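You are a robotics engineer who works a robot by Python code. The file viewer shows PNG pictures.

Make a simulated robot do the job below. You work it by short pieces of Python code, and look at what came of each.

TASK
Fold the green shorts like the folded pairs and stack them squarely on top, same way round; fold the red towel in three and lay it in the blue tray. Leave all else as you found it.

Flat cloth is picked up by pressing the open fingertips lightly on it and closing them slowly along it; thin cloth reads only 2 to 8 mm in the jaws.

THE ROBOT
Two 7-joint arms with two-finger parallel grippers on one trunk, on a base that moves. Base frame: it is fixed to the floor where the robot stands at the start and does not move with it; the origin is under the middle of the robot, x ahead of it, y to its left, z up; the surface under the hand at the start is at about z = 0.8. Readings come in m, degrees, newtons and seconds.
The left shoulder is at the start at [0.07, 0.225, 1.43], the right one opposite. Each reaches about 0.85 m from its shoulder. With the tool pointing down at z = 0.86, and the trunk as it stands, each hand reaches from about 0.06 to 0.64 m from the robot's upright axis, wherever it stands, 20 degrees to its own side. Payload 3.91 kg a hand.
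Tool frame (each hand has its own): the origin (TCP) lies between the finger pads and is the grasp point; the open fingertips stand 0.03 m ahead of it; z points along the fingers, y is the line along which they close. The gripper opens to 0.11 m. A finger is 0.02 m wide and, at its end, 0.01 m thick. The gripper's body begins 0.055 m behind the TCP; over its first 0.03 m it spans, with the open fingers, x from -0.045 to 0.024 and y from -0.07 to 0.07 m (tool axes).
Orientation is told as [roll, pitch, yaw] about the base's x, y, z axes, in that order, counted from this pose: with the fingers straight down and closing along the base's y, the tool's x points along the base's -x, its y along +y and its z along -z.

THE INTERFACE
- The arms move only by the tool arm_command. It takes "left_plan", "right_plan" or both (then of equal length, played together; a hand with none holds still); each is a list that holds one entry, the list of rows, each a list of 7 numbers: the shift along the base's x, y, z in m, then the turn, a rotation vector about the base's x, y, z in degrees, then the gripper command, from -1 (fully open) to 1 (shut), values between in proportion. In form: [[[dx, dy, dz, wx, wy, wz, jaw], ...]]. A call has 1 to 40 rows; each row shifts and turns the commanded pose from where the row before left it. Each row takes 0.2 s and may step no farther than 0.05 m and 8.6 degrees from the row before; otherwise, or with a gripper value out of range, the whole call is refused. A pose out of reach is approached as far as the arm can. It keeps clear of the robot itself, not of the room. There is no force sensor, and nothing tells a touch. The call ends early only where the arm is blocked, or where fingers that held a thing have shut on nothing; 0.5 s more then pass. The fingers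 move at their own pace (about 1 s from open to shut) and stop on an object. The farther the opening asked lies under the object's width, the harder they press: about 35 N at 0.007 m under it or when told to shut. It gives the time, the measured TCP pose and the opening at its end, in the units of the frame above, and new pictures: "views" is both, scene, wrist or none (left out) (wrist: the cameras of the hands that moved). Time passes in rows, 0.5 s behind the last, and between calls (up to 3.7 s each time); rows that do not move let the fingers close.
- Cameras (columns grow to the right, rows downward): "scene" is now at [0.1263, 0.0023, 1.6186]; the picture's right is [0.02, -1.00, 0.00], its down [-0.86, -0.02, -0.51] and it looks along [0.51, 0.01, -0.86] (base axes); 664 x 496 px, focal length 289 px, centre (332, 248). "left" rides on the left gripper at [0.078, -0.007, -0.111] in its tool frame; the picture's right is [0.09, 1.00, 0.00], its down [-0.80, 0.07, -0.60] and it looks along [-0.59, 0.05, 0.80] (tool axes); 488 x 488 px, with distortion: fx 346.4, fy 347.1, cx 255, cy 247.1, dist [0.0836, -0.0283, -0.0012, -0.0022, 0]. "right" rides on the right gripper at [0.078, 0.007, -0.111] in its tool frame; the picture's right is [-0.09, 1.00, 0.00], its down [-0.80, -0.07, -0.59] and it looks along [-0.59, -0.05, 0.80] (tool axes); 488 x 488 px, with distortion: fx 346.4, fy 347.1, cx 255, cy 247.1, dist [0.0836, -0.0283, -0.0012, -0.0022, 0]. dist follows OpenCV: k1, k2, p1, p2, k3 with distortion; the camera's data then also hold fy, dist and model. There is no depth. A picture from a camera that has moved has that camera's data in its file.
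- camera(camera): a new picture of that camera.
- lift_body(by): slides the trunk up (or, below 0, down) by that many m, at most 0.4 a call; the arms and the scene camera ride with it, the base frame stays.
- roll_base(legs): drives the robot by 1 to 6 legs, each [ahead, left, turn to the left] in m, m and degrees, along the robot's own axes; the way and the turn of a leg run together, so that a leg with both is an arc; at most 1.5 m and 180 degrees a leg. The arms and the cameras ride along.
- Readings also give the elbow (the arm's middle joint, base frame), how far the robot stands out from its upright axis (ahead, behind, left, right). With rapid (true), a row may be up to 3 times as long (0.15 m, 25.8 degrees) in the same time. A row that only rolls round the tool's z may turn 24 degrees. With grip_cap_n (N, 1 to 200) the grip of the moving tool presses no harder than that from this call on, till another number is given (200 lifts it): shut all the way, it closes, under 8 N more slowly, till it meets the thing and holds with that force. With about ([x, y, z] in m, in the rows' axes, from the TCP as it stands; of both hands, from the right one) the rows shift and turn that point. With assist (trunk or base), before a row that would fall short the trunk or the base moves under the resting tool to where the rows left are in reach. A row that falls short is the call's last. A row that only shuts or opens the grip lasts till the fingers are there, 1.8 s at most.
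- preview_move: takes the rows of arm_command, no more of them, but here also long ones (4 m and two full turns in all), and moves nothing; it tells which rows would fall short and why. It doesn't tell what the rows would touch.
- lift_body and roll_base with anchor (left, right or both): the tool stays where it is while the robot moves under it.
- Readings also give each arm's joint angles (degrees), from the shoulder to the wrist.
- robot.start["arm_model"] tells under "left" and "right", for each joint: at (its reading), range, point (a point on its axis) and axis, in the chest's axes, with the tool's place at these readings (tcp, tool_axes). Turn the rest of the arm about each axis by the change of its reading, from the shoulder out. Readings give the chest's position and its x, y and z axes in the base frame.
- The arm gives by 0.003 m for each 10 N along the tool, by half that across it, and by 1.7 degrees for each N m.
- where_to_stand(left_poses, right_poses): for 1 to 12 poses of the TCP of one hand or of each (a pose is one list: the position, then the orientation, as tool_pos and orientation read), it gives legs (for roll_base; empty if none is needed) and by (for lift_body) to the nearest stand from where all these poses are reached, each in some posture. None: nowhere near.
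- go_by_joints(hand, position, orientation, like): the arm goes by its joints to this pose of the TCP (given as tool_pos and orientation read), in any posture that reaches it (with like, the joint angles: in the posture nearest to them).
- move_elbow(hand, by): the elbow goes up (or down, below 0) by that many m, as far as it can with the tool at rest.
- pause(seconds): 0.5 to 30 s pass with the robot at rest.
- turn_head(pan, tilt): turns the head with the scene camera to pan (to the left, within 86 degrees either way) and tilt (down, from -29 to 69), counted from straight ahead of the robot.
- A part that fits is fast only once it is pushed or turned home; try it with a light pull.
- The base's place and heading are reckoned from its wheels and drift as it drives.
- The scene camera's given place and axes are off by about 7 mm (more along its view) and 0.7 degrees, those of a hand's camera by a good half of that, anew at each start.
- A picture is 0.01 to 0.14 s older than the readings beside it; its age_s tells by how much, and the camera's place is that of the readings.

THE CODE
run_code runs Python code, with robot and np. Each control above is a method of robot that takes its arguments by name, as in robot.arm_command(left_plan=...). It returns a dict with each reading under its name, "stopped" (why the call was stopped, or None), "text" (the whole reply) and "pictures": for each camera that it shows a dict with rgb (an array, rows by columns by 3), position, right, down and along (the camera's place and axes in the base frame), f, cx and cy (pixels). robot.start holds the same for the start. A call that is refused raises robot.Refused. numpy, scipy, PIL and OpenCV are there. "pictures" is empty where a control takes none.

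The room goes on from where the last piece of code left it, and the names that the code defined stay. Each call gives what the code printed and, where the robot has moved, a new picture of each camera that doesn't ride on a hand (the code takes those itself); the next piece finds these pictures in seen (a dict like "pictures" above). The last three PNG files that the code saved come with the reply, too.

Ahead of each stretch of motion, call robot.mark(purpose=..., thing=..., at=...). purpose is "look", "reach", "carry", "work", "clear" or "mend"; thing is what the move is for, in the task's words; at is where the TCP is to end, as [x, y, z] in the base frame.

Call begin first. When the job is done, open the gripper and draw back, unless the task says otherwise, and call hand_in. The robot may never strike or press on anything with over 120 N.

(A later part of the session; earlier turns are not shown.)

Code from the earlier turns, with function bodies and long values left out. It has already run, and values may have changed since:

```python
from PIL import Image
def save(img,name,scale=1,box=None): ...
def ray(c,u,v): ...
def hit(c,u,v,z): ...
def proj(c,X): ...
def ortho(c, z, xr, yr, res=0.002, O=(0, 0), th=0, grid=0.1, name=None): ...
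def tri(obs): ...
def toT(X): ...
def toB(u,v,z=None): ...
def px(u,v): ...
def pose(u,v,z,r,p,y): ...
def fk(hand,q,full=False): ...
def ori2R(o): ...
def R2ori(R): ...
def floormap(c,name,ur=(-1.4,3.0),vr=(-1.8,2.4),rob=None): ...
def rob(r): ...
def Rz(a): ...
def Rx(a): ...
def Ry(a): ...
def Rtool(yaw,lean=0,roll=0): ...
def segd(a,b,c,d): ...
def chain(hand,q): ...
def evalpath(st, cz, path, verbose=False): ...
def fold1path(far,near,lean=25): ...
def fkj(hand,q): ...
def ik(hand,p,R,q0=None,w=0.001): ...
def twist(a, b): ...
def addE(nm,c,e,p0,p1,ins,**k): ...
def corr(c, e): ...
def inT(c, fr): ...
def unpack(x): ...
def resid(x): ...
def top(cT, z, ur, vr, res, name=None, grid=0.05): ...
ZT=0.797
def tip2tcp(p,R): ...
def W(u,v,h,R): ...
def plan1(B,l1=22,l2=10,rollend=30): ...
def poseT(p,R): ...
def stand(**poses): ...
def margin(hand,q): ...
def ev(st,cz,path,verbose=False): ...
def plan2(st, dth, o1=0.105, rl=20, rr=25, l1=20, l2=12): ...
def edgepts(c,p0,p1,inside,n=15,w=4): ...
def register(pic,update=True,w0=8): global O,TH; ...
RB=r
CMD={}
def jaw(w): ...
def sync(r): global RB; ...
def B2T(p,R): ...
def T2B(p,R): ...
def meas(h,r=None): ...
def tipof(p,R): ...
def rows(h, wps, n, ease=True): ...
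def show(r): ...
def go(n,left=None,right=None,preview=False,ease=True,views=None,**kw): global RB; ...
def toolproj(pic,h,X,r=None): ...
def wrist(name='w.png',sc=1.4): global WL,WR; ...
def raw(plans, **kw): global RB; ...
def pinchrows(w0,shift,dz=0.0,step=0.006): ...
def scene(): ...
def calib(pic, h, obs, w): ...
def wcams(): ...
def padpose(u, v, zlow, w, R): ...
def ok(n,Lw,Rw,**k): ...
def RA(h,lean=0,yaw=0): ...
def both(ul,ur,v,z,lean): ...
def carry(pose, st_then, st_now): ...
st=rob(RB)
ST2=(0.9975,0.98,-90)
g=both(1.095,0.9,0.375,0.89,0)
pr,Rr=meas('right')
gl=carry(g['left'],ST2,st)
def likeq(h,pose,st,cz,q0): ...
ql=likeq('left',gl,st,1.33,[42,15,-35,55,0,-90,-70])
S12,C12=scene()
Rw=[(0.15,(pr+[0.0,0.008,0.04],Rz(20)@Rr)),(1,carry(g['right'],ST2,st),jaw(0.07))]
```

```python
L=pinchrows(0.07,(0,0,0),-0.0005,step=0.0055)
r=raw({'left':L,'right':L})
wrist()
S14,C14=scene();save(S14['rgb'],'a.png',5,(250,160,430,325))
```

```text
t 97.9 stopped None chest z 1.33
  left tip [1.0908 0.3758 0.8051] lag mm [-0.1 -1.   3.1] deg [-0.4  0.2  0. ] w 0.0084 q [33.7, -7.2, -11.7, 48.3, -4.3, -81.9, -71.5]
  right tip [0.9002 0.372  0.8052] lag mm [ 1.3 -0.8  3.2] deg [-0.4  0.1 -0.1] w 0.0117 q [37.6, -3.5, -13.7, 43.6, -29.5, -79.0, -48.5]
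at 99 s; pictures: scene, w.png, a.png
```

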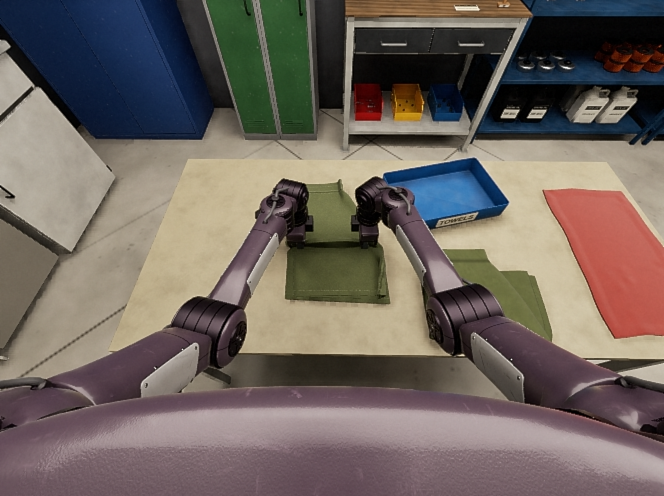

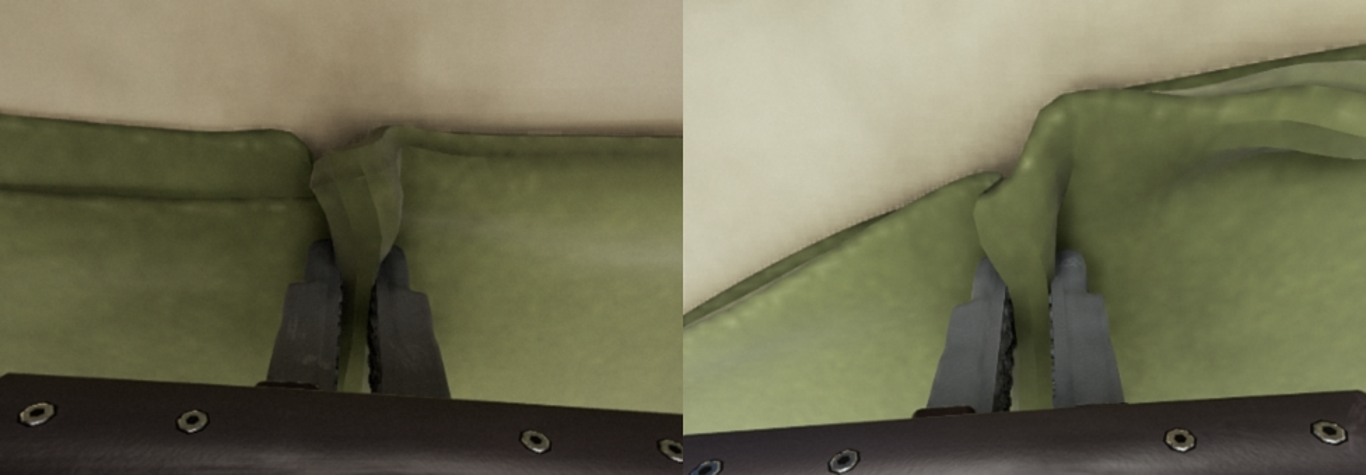

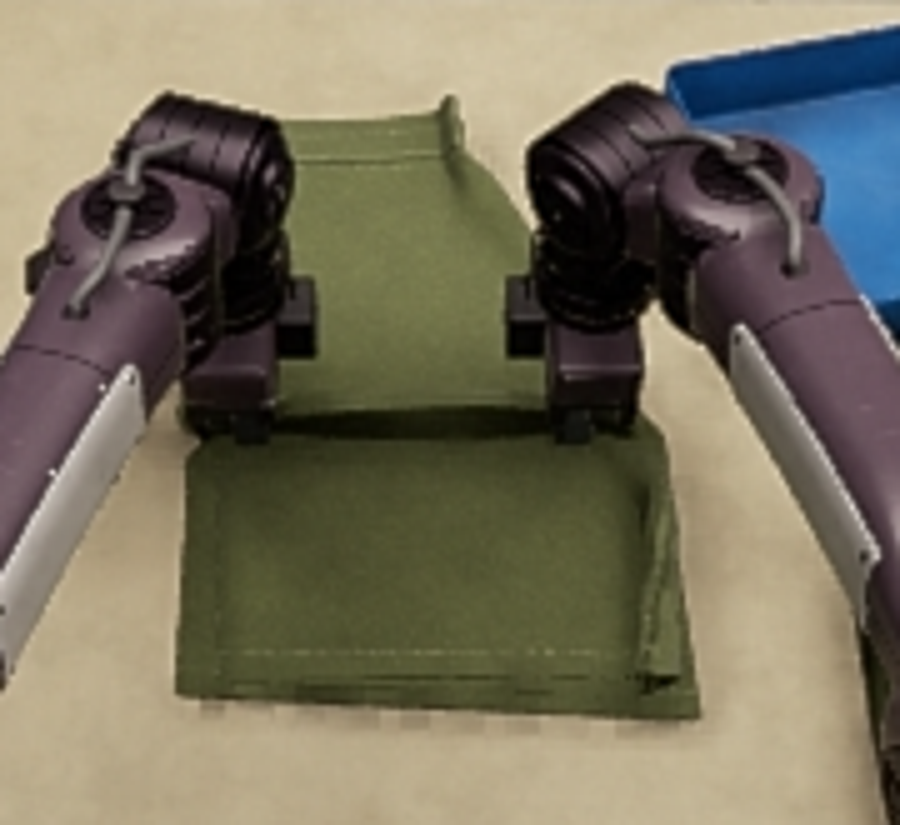

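```python
robot.mark(purpose="carry",thing="green shorts",at=list(map(float,toB(0.514,0.66,0.86))))
Lw=[(0.4,W(1.091,0.377,0.115,RA('left',10,0.8))),(1,W(1.091,0.380,0.285,RA('left',28,0)))]
Rw=[(0.4,W(0.899,0.373,0.115,RA('right',10,0.8))),(1,W(0.899,0.380,0.285,RA('right',28,0)))]
if ok(16,Lw,Rw):
    r=go(16,Lw,Rw);wrist()
    S14,C14=scene();save(S14['rgb'],'a.png',5,(240,110,440,325))
```

```text
left max step [0.022 2.283]
right max step [0.022 2.283]
every row is in reach

t 103.1 stopped None chest z 1.3299
  left tip [1.0916 0.381  1.082 ] lag mm [0.6 1.  0. ] deg [-0.  -0.  -0.1] w 0.0077 q [26.1, -0.1, -19.7, 104.5, -2.4, -102.4, -68.5]
  right tip [0.8998 0.3802 1.082 ] lag mm [0.7 0.2 0. ] deg [ 0.1 -0.2  0.1] w 0.0097 q [25.8, -9.1, -6.9, 102.7, -39.7, -104.7, -44.1]
at 105 s; pictures: scene, w.png, a.png
```

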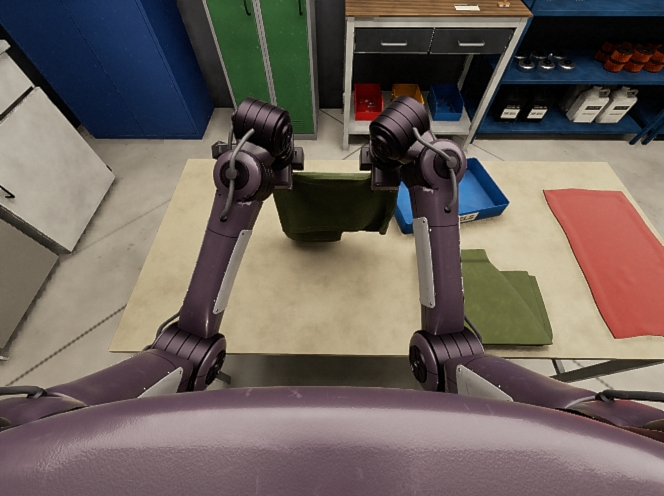

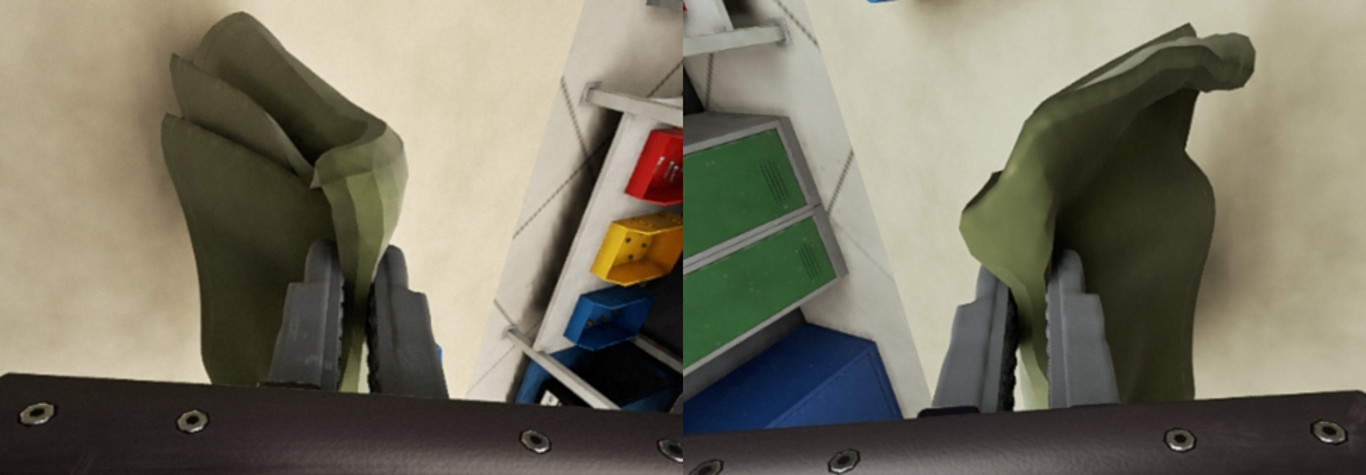

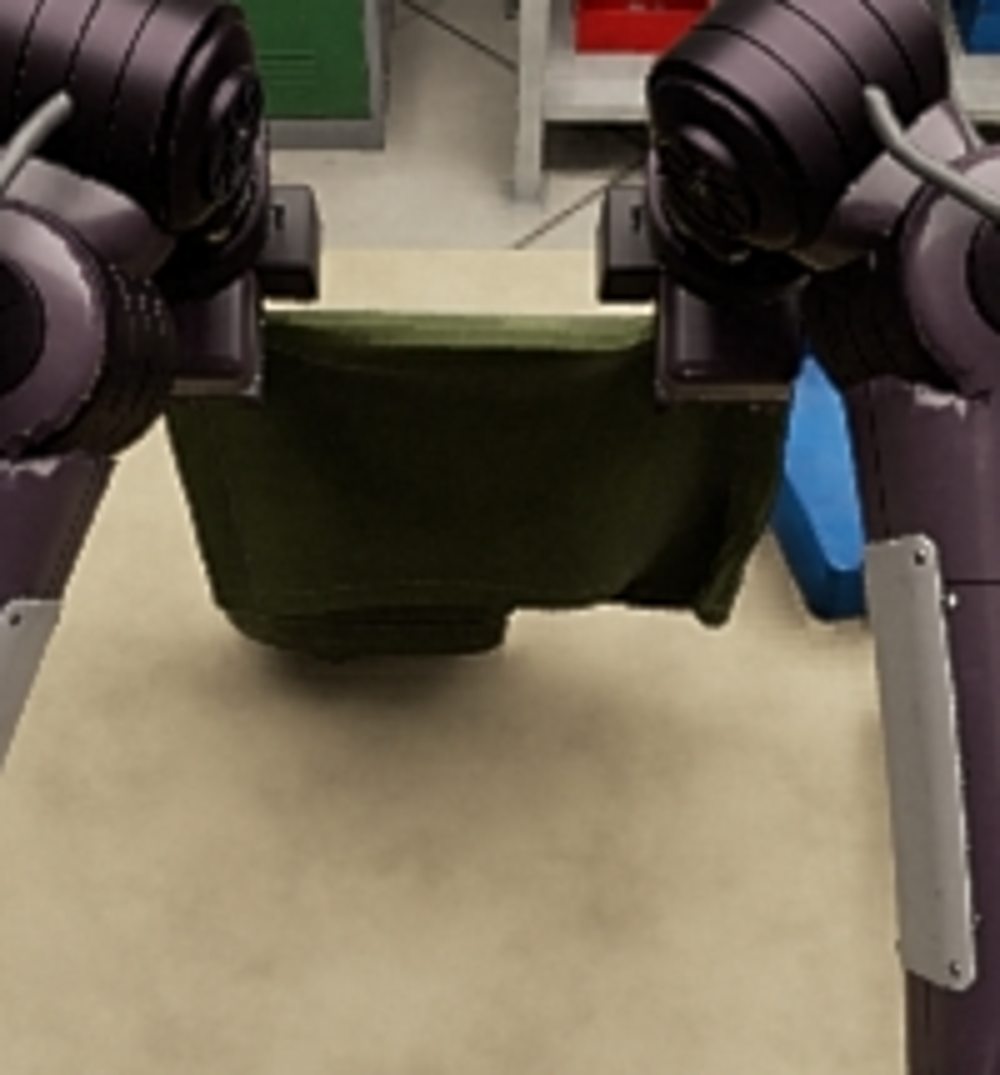

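```python
def drape(ul,ur,v0=0.385,vend=0.634,lean_end=56):
    pts=[(0.12,v0,1.062,28),(0.25,v0+0.05,1.035,30),(0.6,v0+0.15,0.94,41),(1,vend,0.846,lean_end)]
    return ([(t,W(ul,v,z-ZT,RA('left',l))) for t,v,z,l in pts],[(t,W(ur,v,z-ZT,RA('right',l))) for t,v,z,l in pts])
st=rob(RB)
for vb in(1.0,1.04,1.08):
    Lw,Rw=drape(0.704,0.512);S_=(0.612,vb,-90)
    print(vb);go(24,[(t,carry(p,S_,st)) for t,p in Lw],[(t,carry(p,S_,st)) for t,p in Rw],preview=True,ease=False)
```

```text
1.0
left max step [0.022 1.684]
right max step [0.022 1.684]
every row is in reach
1.04
left max step [0.034 1.684]
right max step [0.035 1.684]
every row is in reach
1.08
left max step [0.054 1.684]
right max step [0.055 1.684]
every row is in reach
at 105 s; pictures: scene
```

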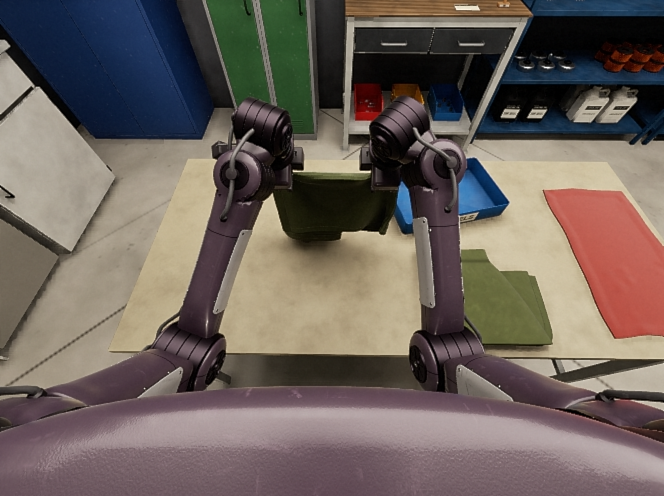

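```python
r=robot.roll_base(legs=[twist(st,(0.603,1.01,st[2]))]);sync(r);S15=r['pictures']['scene'];C15=register(S15);print(rob(r));show(r)
wrist();cl,cr=wcams()
Image.fromarray(np.hstack([top(cl,0.825,(0.6,0.85),(0.25,0.72),0.0006),top(cr,0.825,(0.38,0.63),(0.25,0.72),0.0006),top(C15,0.825,(0.38,0.83),(0.25,0.72),0.0006)])).save('a.png')
```

```text
register: shift [0.0049 0.0004] turn -0.11 {'uL': (19, 3.8), 'u0': (26, -0.6), 'v0': (23, 0.5), 'vW': (42, -0.1)}
[  0.60753551   1.00773234 -89.3670195 ]
t 108.4 stopped None chest z 1.3298
  left tip [0.7123 0.4188 1.0823] lag mm [0. 0. 0.] deg [0. 0. 0.] w 0.0077 q [26.2, -0.1, -19.7, 104.4, -2.5, -102.4, -68.5]
  right tip [0.5207 0.4184 1.0821] lag mm [0. 0. 0.] deg [0. 0. 0.] w 0.0097 q [25.5, -6.6, -10.0, 103.5, -30.9, -103.9, -49.6]
at 110 s; pictures: scene, w.png, a.png
```

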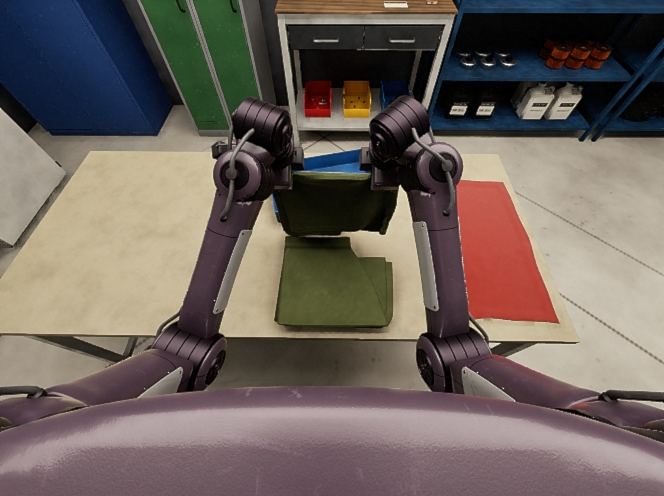

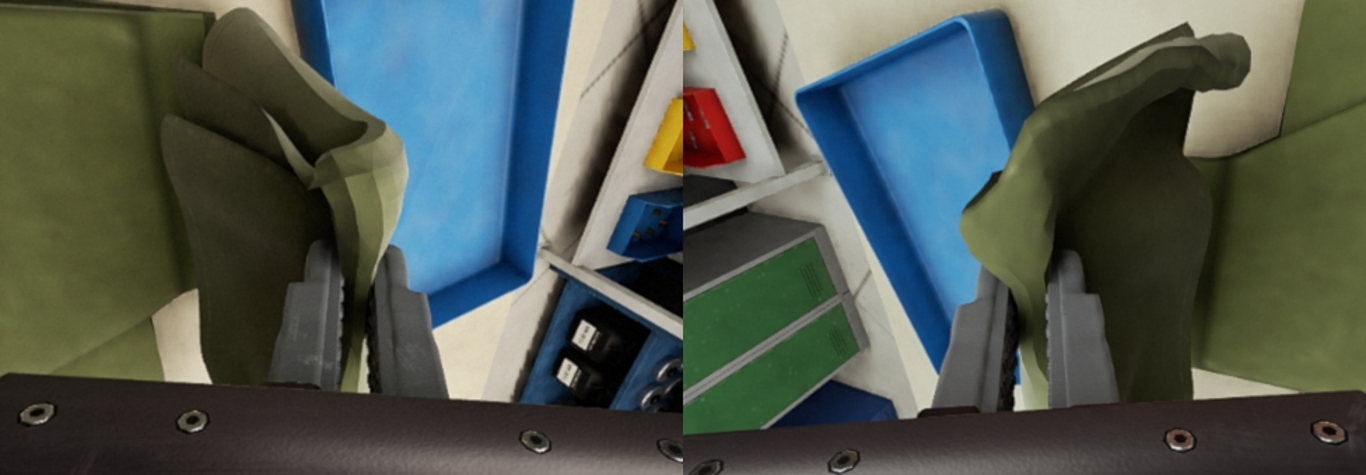

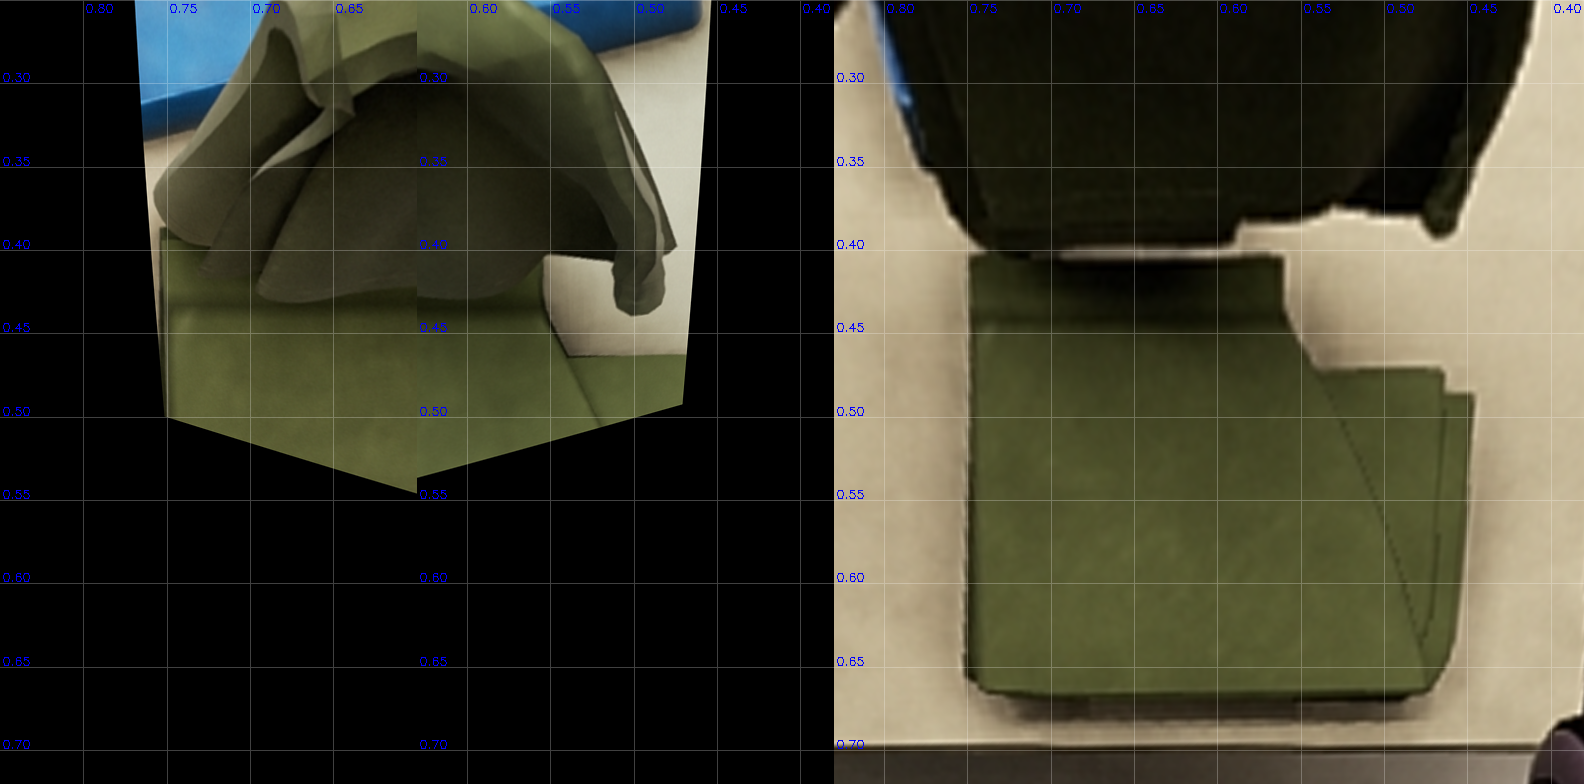

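```python
UL,UR=0.705,0.5135
pts=[(0.10,0.395,1.064,28),(0.21,0.418,1.036,29),(0.32,0.444,1.0,31),(0.46,0.496,0.983,35),(0.72,0.562,0.916,45),(1,0.632,0.847,55)]
def two(pts): return ([(p[0],W(UL,p[1],p[2]-ZT,RA('left',p[3])))+tuple(p[4:]) for p in pts],[(p[0],W(UR,p[1],p[2]-ZT,RA('right',p[3])))+tuple(p[4:]) for p in pts])
full=[(t*0.7,v,z,l) for t,v,z,l in pts]+[(0.78,0.622,0.861,55),(0.9,0.675,0.863,52),(1,0.69,0.92,40)]
ok(36,*two(full),ease=False)
```

```text
left max step [0.024 4.392]
right max step [0.024 4.392]
every row is in reach
at 110 s; pictures: scene
```

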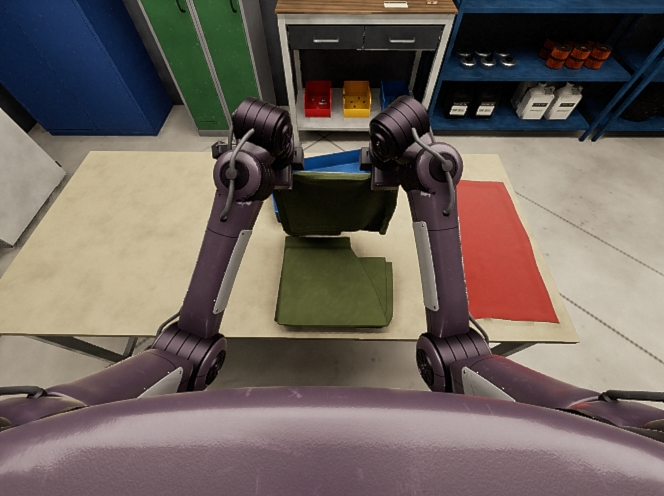

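```python
p1=[(0.2,0.395,1.064,28),(0.4,0.418,1.036,29),(0.6,0.444,1.0,31),(0.86,0.496,0.983,35),(1,0.515,0.964,38)]
r=go(16,*two(p1),ease=False);wrist()
S16,C16=scene();save(S16['rgb'],'a.png',5,(240,160,440,345))
```

```text
t 113.2 stopped None chest z 1.3298
  left tip [0.7023 0.5161 0.964 ] lag mm [-2.8  1.1 -0. ] deg [ 0.  -0.3  0. ] w 0.0077 q [10.3, 29.3, -44.9, 119.1, 6.8, -79.4, -45.5]
  right tip [0.5106 0.5155 0.9647] lag mm [-3.   0.4  0.8] deg [ 0.1 -0.3 -0.1] w 0.0095 q [9.9, 31.3, -37.9, 120.1, -20.3, -78.6, -21.9]
at 114 s; pictures: scene, w.png, a.png
```

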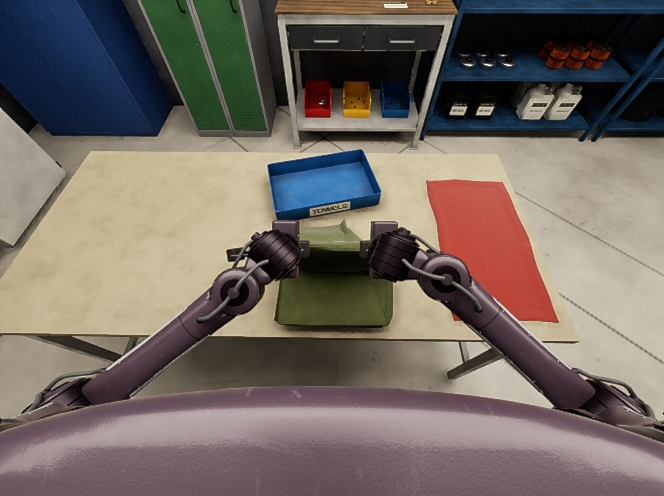

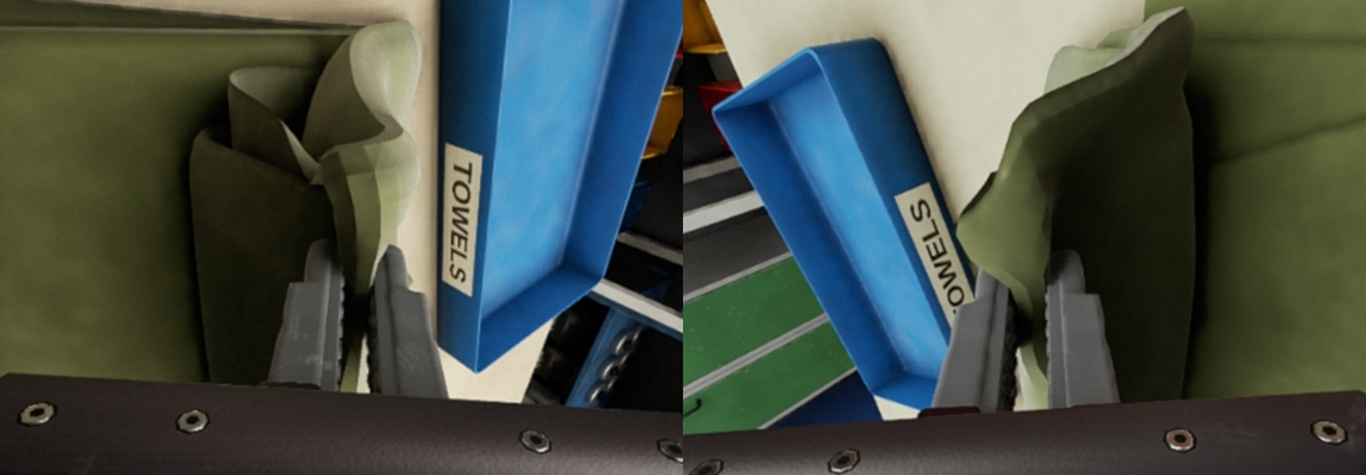

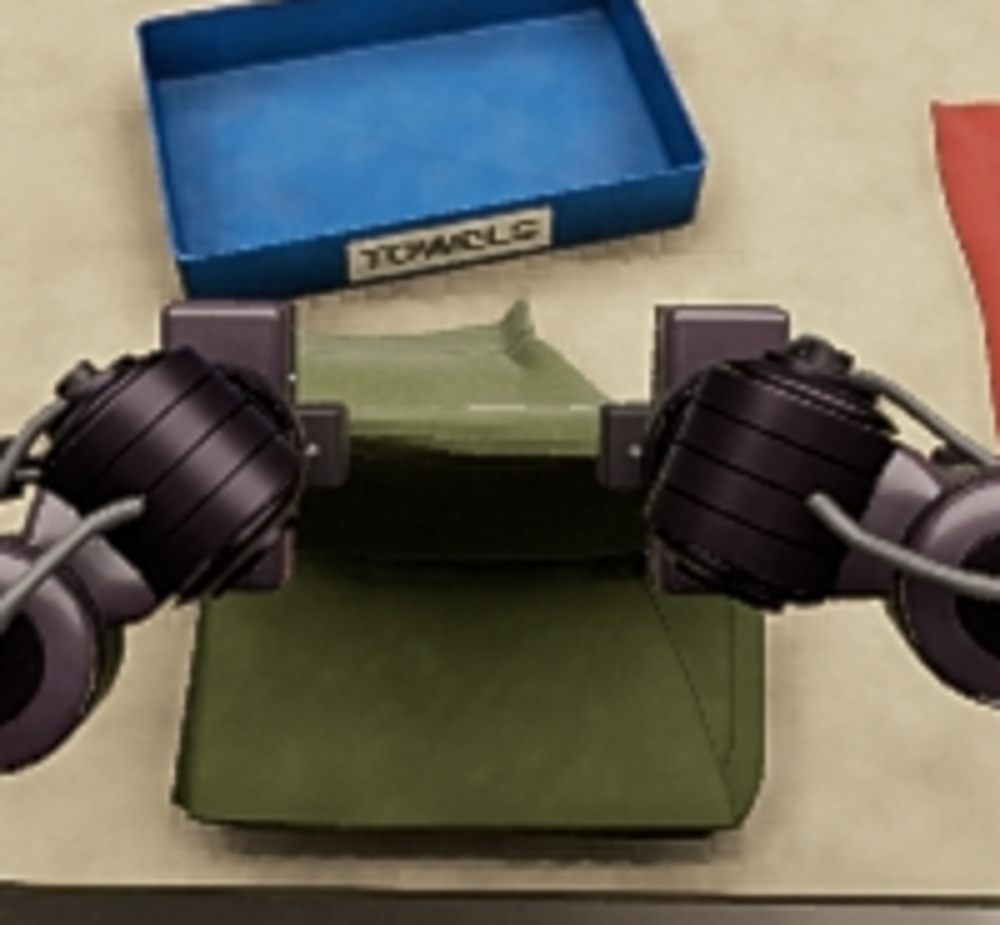

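```python
UL,UR=0.707,0.5155
p2=[(0.38,0.562,0.918,45),(1,0.632,0.848,55)]
r=go(12,*two(p2));wrist()
S16,C16=scene();save(S16['rgb'],'a.png',5,(240,180,440,365))
top(C16,0.84,(0.38,0.83),(0.3,0.75),0.0005,'b.png');
```

```text
t 118.0 stopped None chest z 1.3298
  left tip [0.7049 0.6326 0.8492] lag mm [-2.3  0.7  1.1] deg [-0.2 -0.4  0.1] w 0.0075 q [27.5, 32.5, -112.6, 104.9, 84.3, -51.9, -59.2]
  right tip [0.5132 0.6332 0.8487] lag mm [-2.3  1.3  0.6] deg [-0.3 -0.2 -0.1] w 0.0079 q [-15.4, 28.7, -61.2, 109.6, 58.9, -28.1, -76.9]
at 118 s; pictures: scene, w.png, a.png, b.png
```

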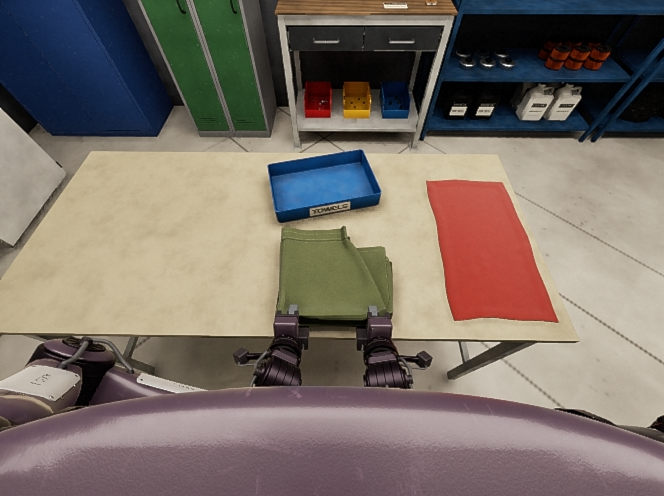

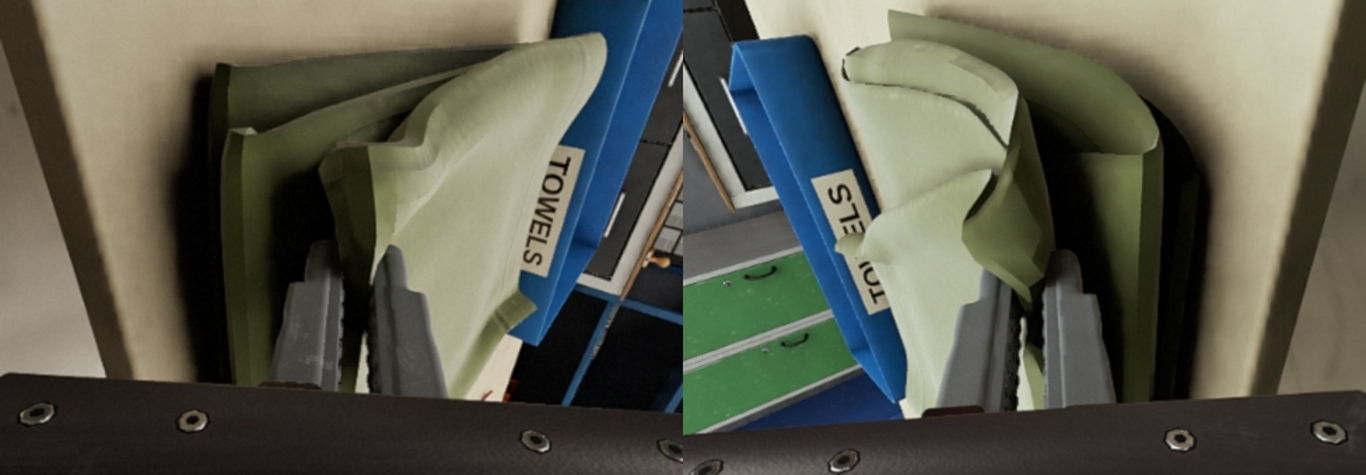

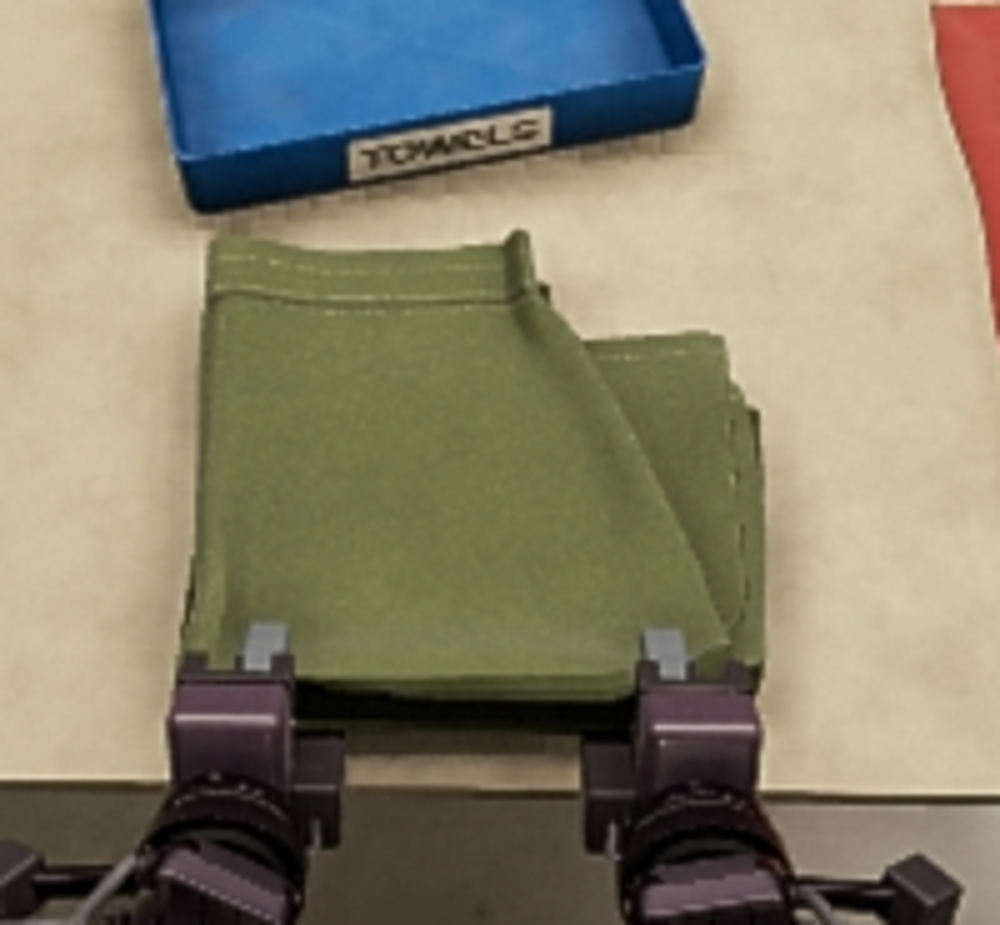

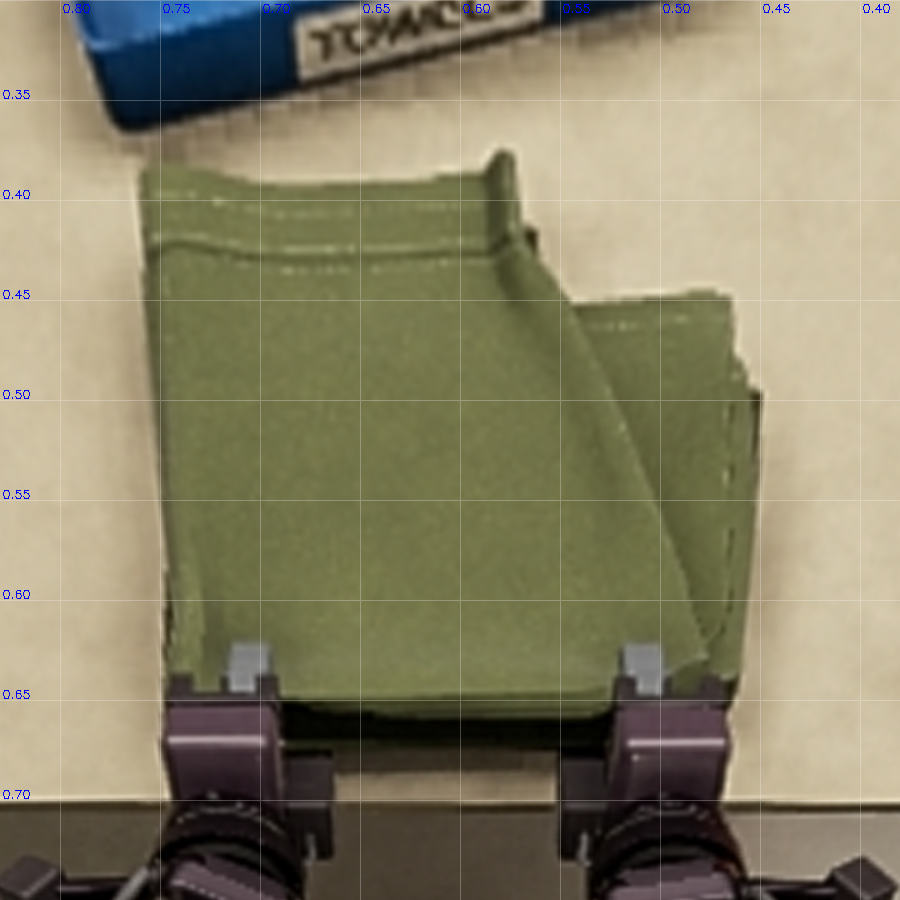

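```python
UL,UR=0.706,0.5145
pa=[(1,0.642,0.847,55)]
s55,c55=np.sin(np.radians(55)),np.cos(np.radians(55))
pb=[(0.3,0.642-0.017*c55,0.847+0.017*s55,55,jaw(0.044)),(0.38,0.642-0.018*c55,0.847+0.018*s55,55),(0.7,0.685,0.864,53),(1,0.695,0.925,38)]
if ok(20,*two([(0.15,0.642,0.847,55)]+[(0.15+0.85*p[0],)+p[1:] for p in pb]),ease=False):
    r=go(3,*two(pa))
    robot.mark(purpose="clear",thing="green shorts",at=list(map(float,toB(0.514,0.71,0.95))))
    r=go(16,*two(pb),ease=False);wrist()
    S17,C17=scene();save(S17['rgb'],'a.png',5,(240,180,440,365))
    top(C17,0.84,(0.38,0.83),(0.3,0.75),0.0005,'b.png');
```

```text
left max step [0.019 4.106]
right max step [0.019 4.106]
left hand would fall short: row 20 (row 20: the arm would meet the robot's body; short by 0.005 m and 1.0 degrees; another posture of the arm reaches the last pose; with assist the robot looks for a place from which the rows are in reach)
right hand would fall short: row 20 (row 20: the arm would meet the robot's body; short by 0.008 m and 2.0 degrees; another posture of the arm reaches the last pose; with assist the robot looks for a place from which the rows are in reach)
at 118 s; pictures: scene
```

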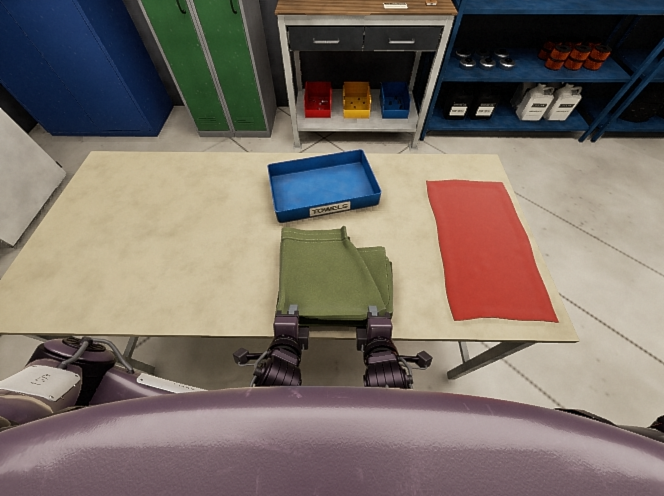

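```python
pb=[(0.38,0.642-0.017*c55,0.847+0.017*s55,55,jaw(0.044)),(0.48,0.642-0.018*c55,0.847+0.018*s55,55),(1,0.69,0.865,53)]
if ok(16,*two([(0.18,0.642,0.847,55)]+[(0.18+0.82*p[0],)+p[1:] for p in pb]),ease=False):
    r=go(3,*two(pa))
    robot.mark(purpose="clear",thing="green shorts",at=list(map(float,toB(0.514,0.71,0.97))))
    r=go(13,*two(pb),ease=False);wrist()
    S17,C17=scene();save(S17['rgb'],'a.png',5,(240,180,440,365))
    top(C17,0.84,(0.38,0.83),(0.3,0.75),0.0005,'b.png');
```

```text
left max step [0.015 0.509]
right max step [0.015 0.509]
every row is in reach

t 119.2 stopped None chest z 1.33
  left tip [0.7036 0.6426 0.8476] lag mm [-2.5  0.7  0.6] deg [-0.1 -0.4  0.1] w 0.0075 q [22.9, 32.7, -109.0, 105.2, 84.4, -48.9, -62.1]
  right tip [0.5125 0.6428 0.8479] lag mm [-2.1  0.9  0.8] deg [-0.2 -0.2 -0.1] w 0.0079 q [-16.5, 29.1, -61.9, 110.1, 59.9, -27.2, -77.1]
t 122.7 stopped None chest z 1.3295
  left tip [0.7037 0.6909 0.8656] lag mm [-2.3  1.   0.4] deg [-0.3 -0.   0.1] w 0.0436 q [-5.2, 34.4, -83.8, 114.6, 77.7, -33.4, -78.1]
  right tip [0.5122 0.6909 0.8656] lag mm [-2.4  0.9  0.6] deg [ 0.1 -0.2  0.1] w 0.044 q [-22.0, 31.1, -65.0, 117.1, 66.0, -26.1, -82.8]
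at 123 s; pictures: scene, w.png, a.png, b.png
```

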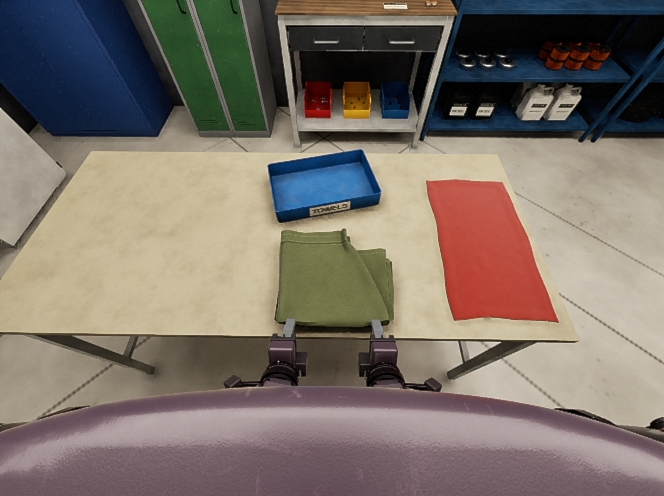

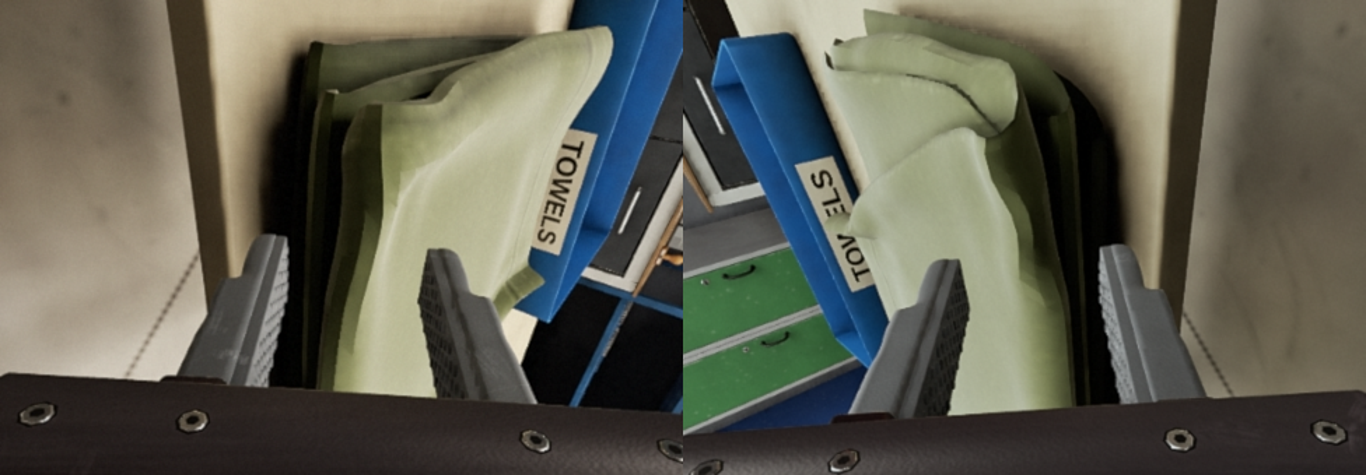

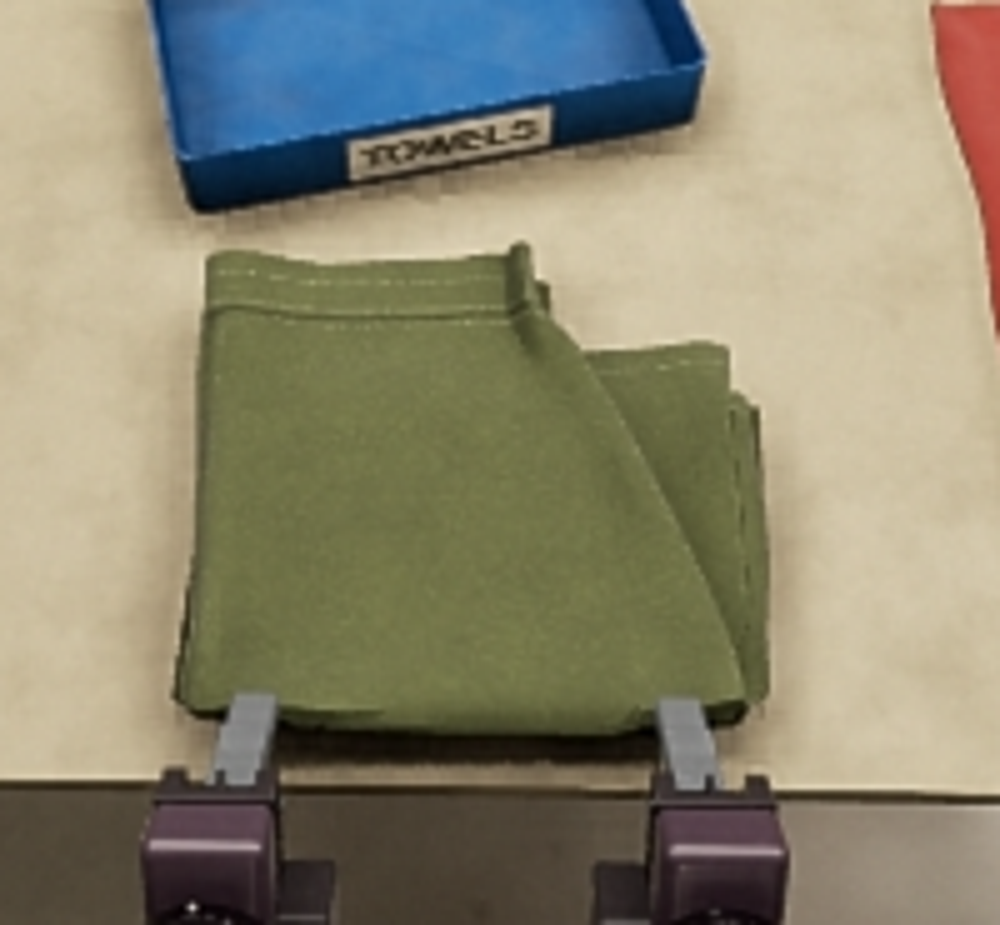

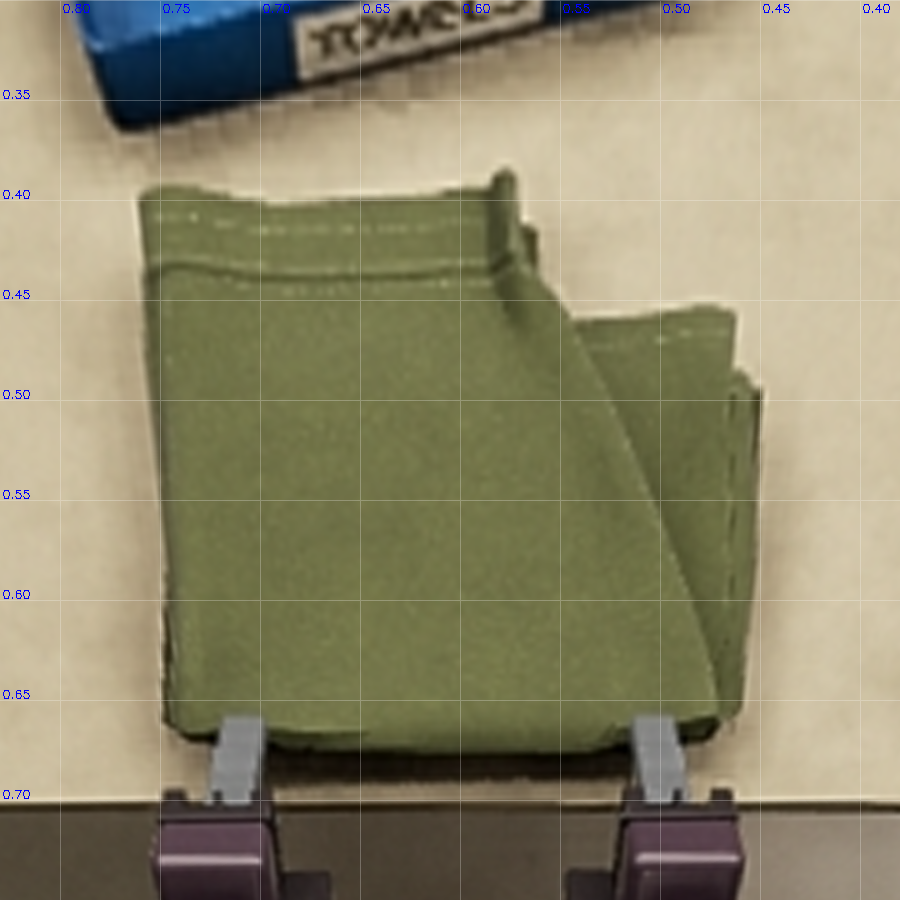

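```python
cl,cr=wcams()
print('ridge',tri([(cl,535/1.4,268/1.4),(cr,(835-683)/1.4,220/1.4),(C17,240+520/5,180+243/5)]))
print('seam corner',tri([(cl,608/1.4,30/1.4),(C17,240+210/5,180+255/5)]))
save(np.hstack([WL['rgb'][0:290,200:460],WR['rgb'][0:290,60:320]]),'c.png',2.8)
top(C17,ZT+0.003,(-0.03,0.38),(0.1,0.72),0.0006,'a.png')
Image.fromarray(np.vstack([top(C17,0.859,(0.42,0.88),(0.02,0.38),0.0005),top(C17,0.801,(0.42,0.88),(0.02,0.38),0.0005)])).save('b.png')
```

```text
ridge (array([0.58172444, 0.38717424, 0.85060365]), [array([-3.6,  4.2]), array([1.7, 1.9]), array([-1.1, -1.6])])
seam corner (array([0.75945515, 0.40136808, 0.84818651]), [array([-1.8,  2.7]), array([-0.7, -0.2])])
at 123 s; pictures: c.png, a.png, b.png
```

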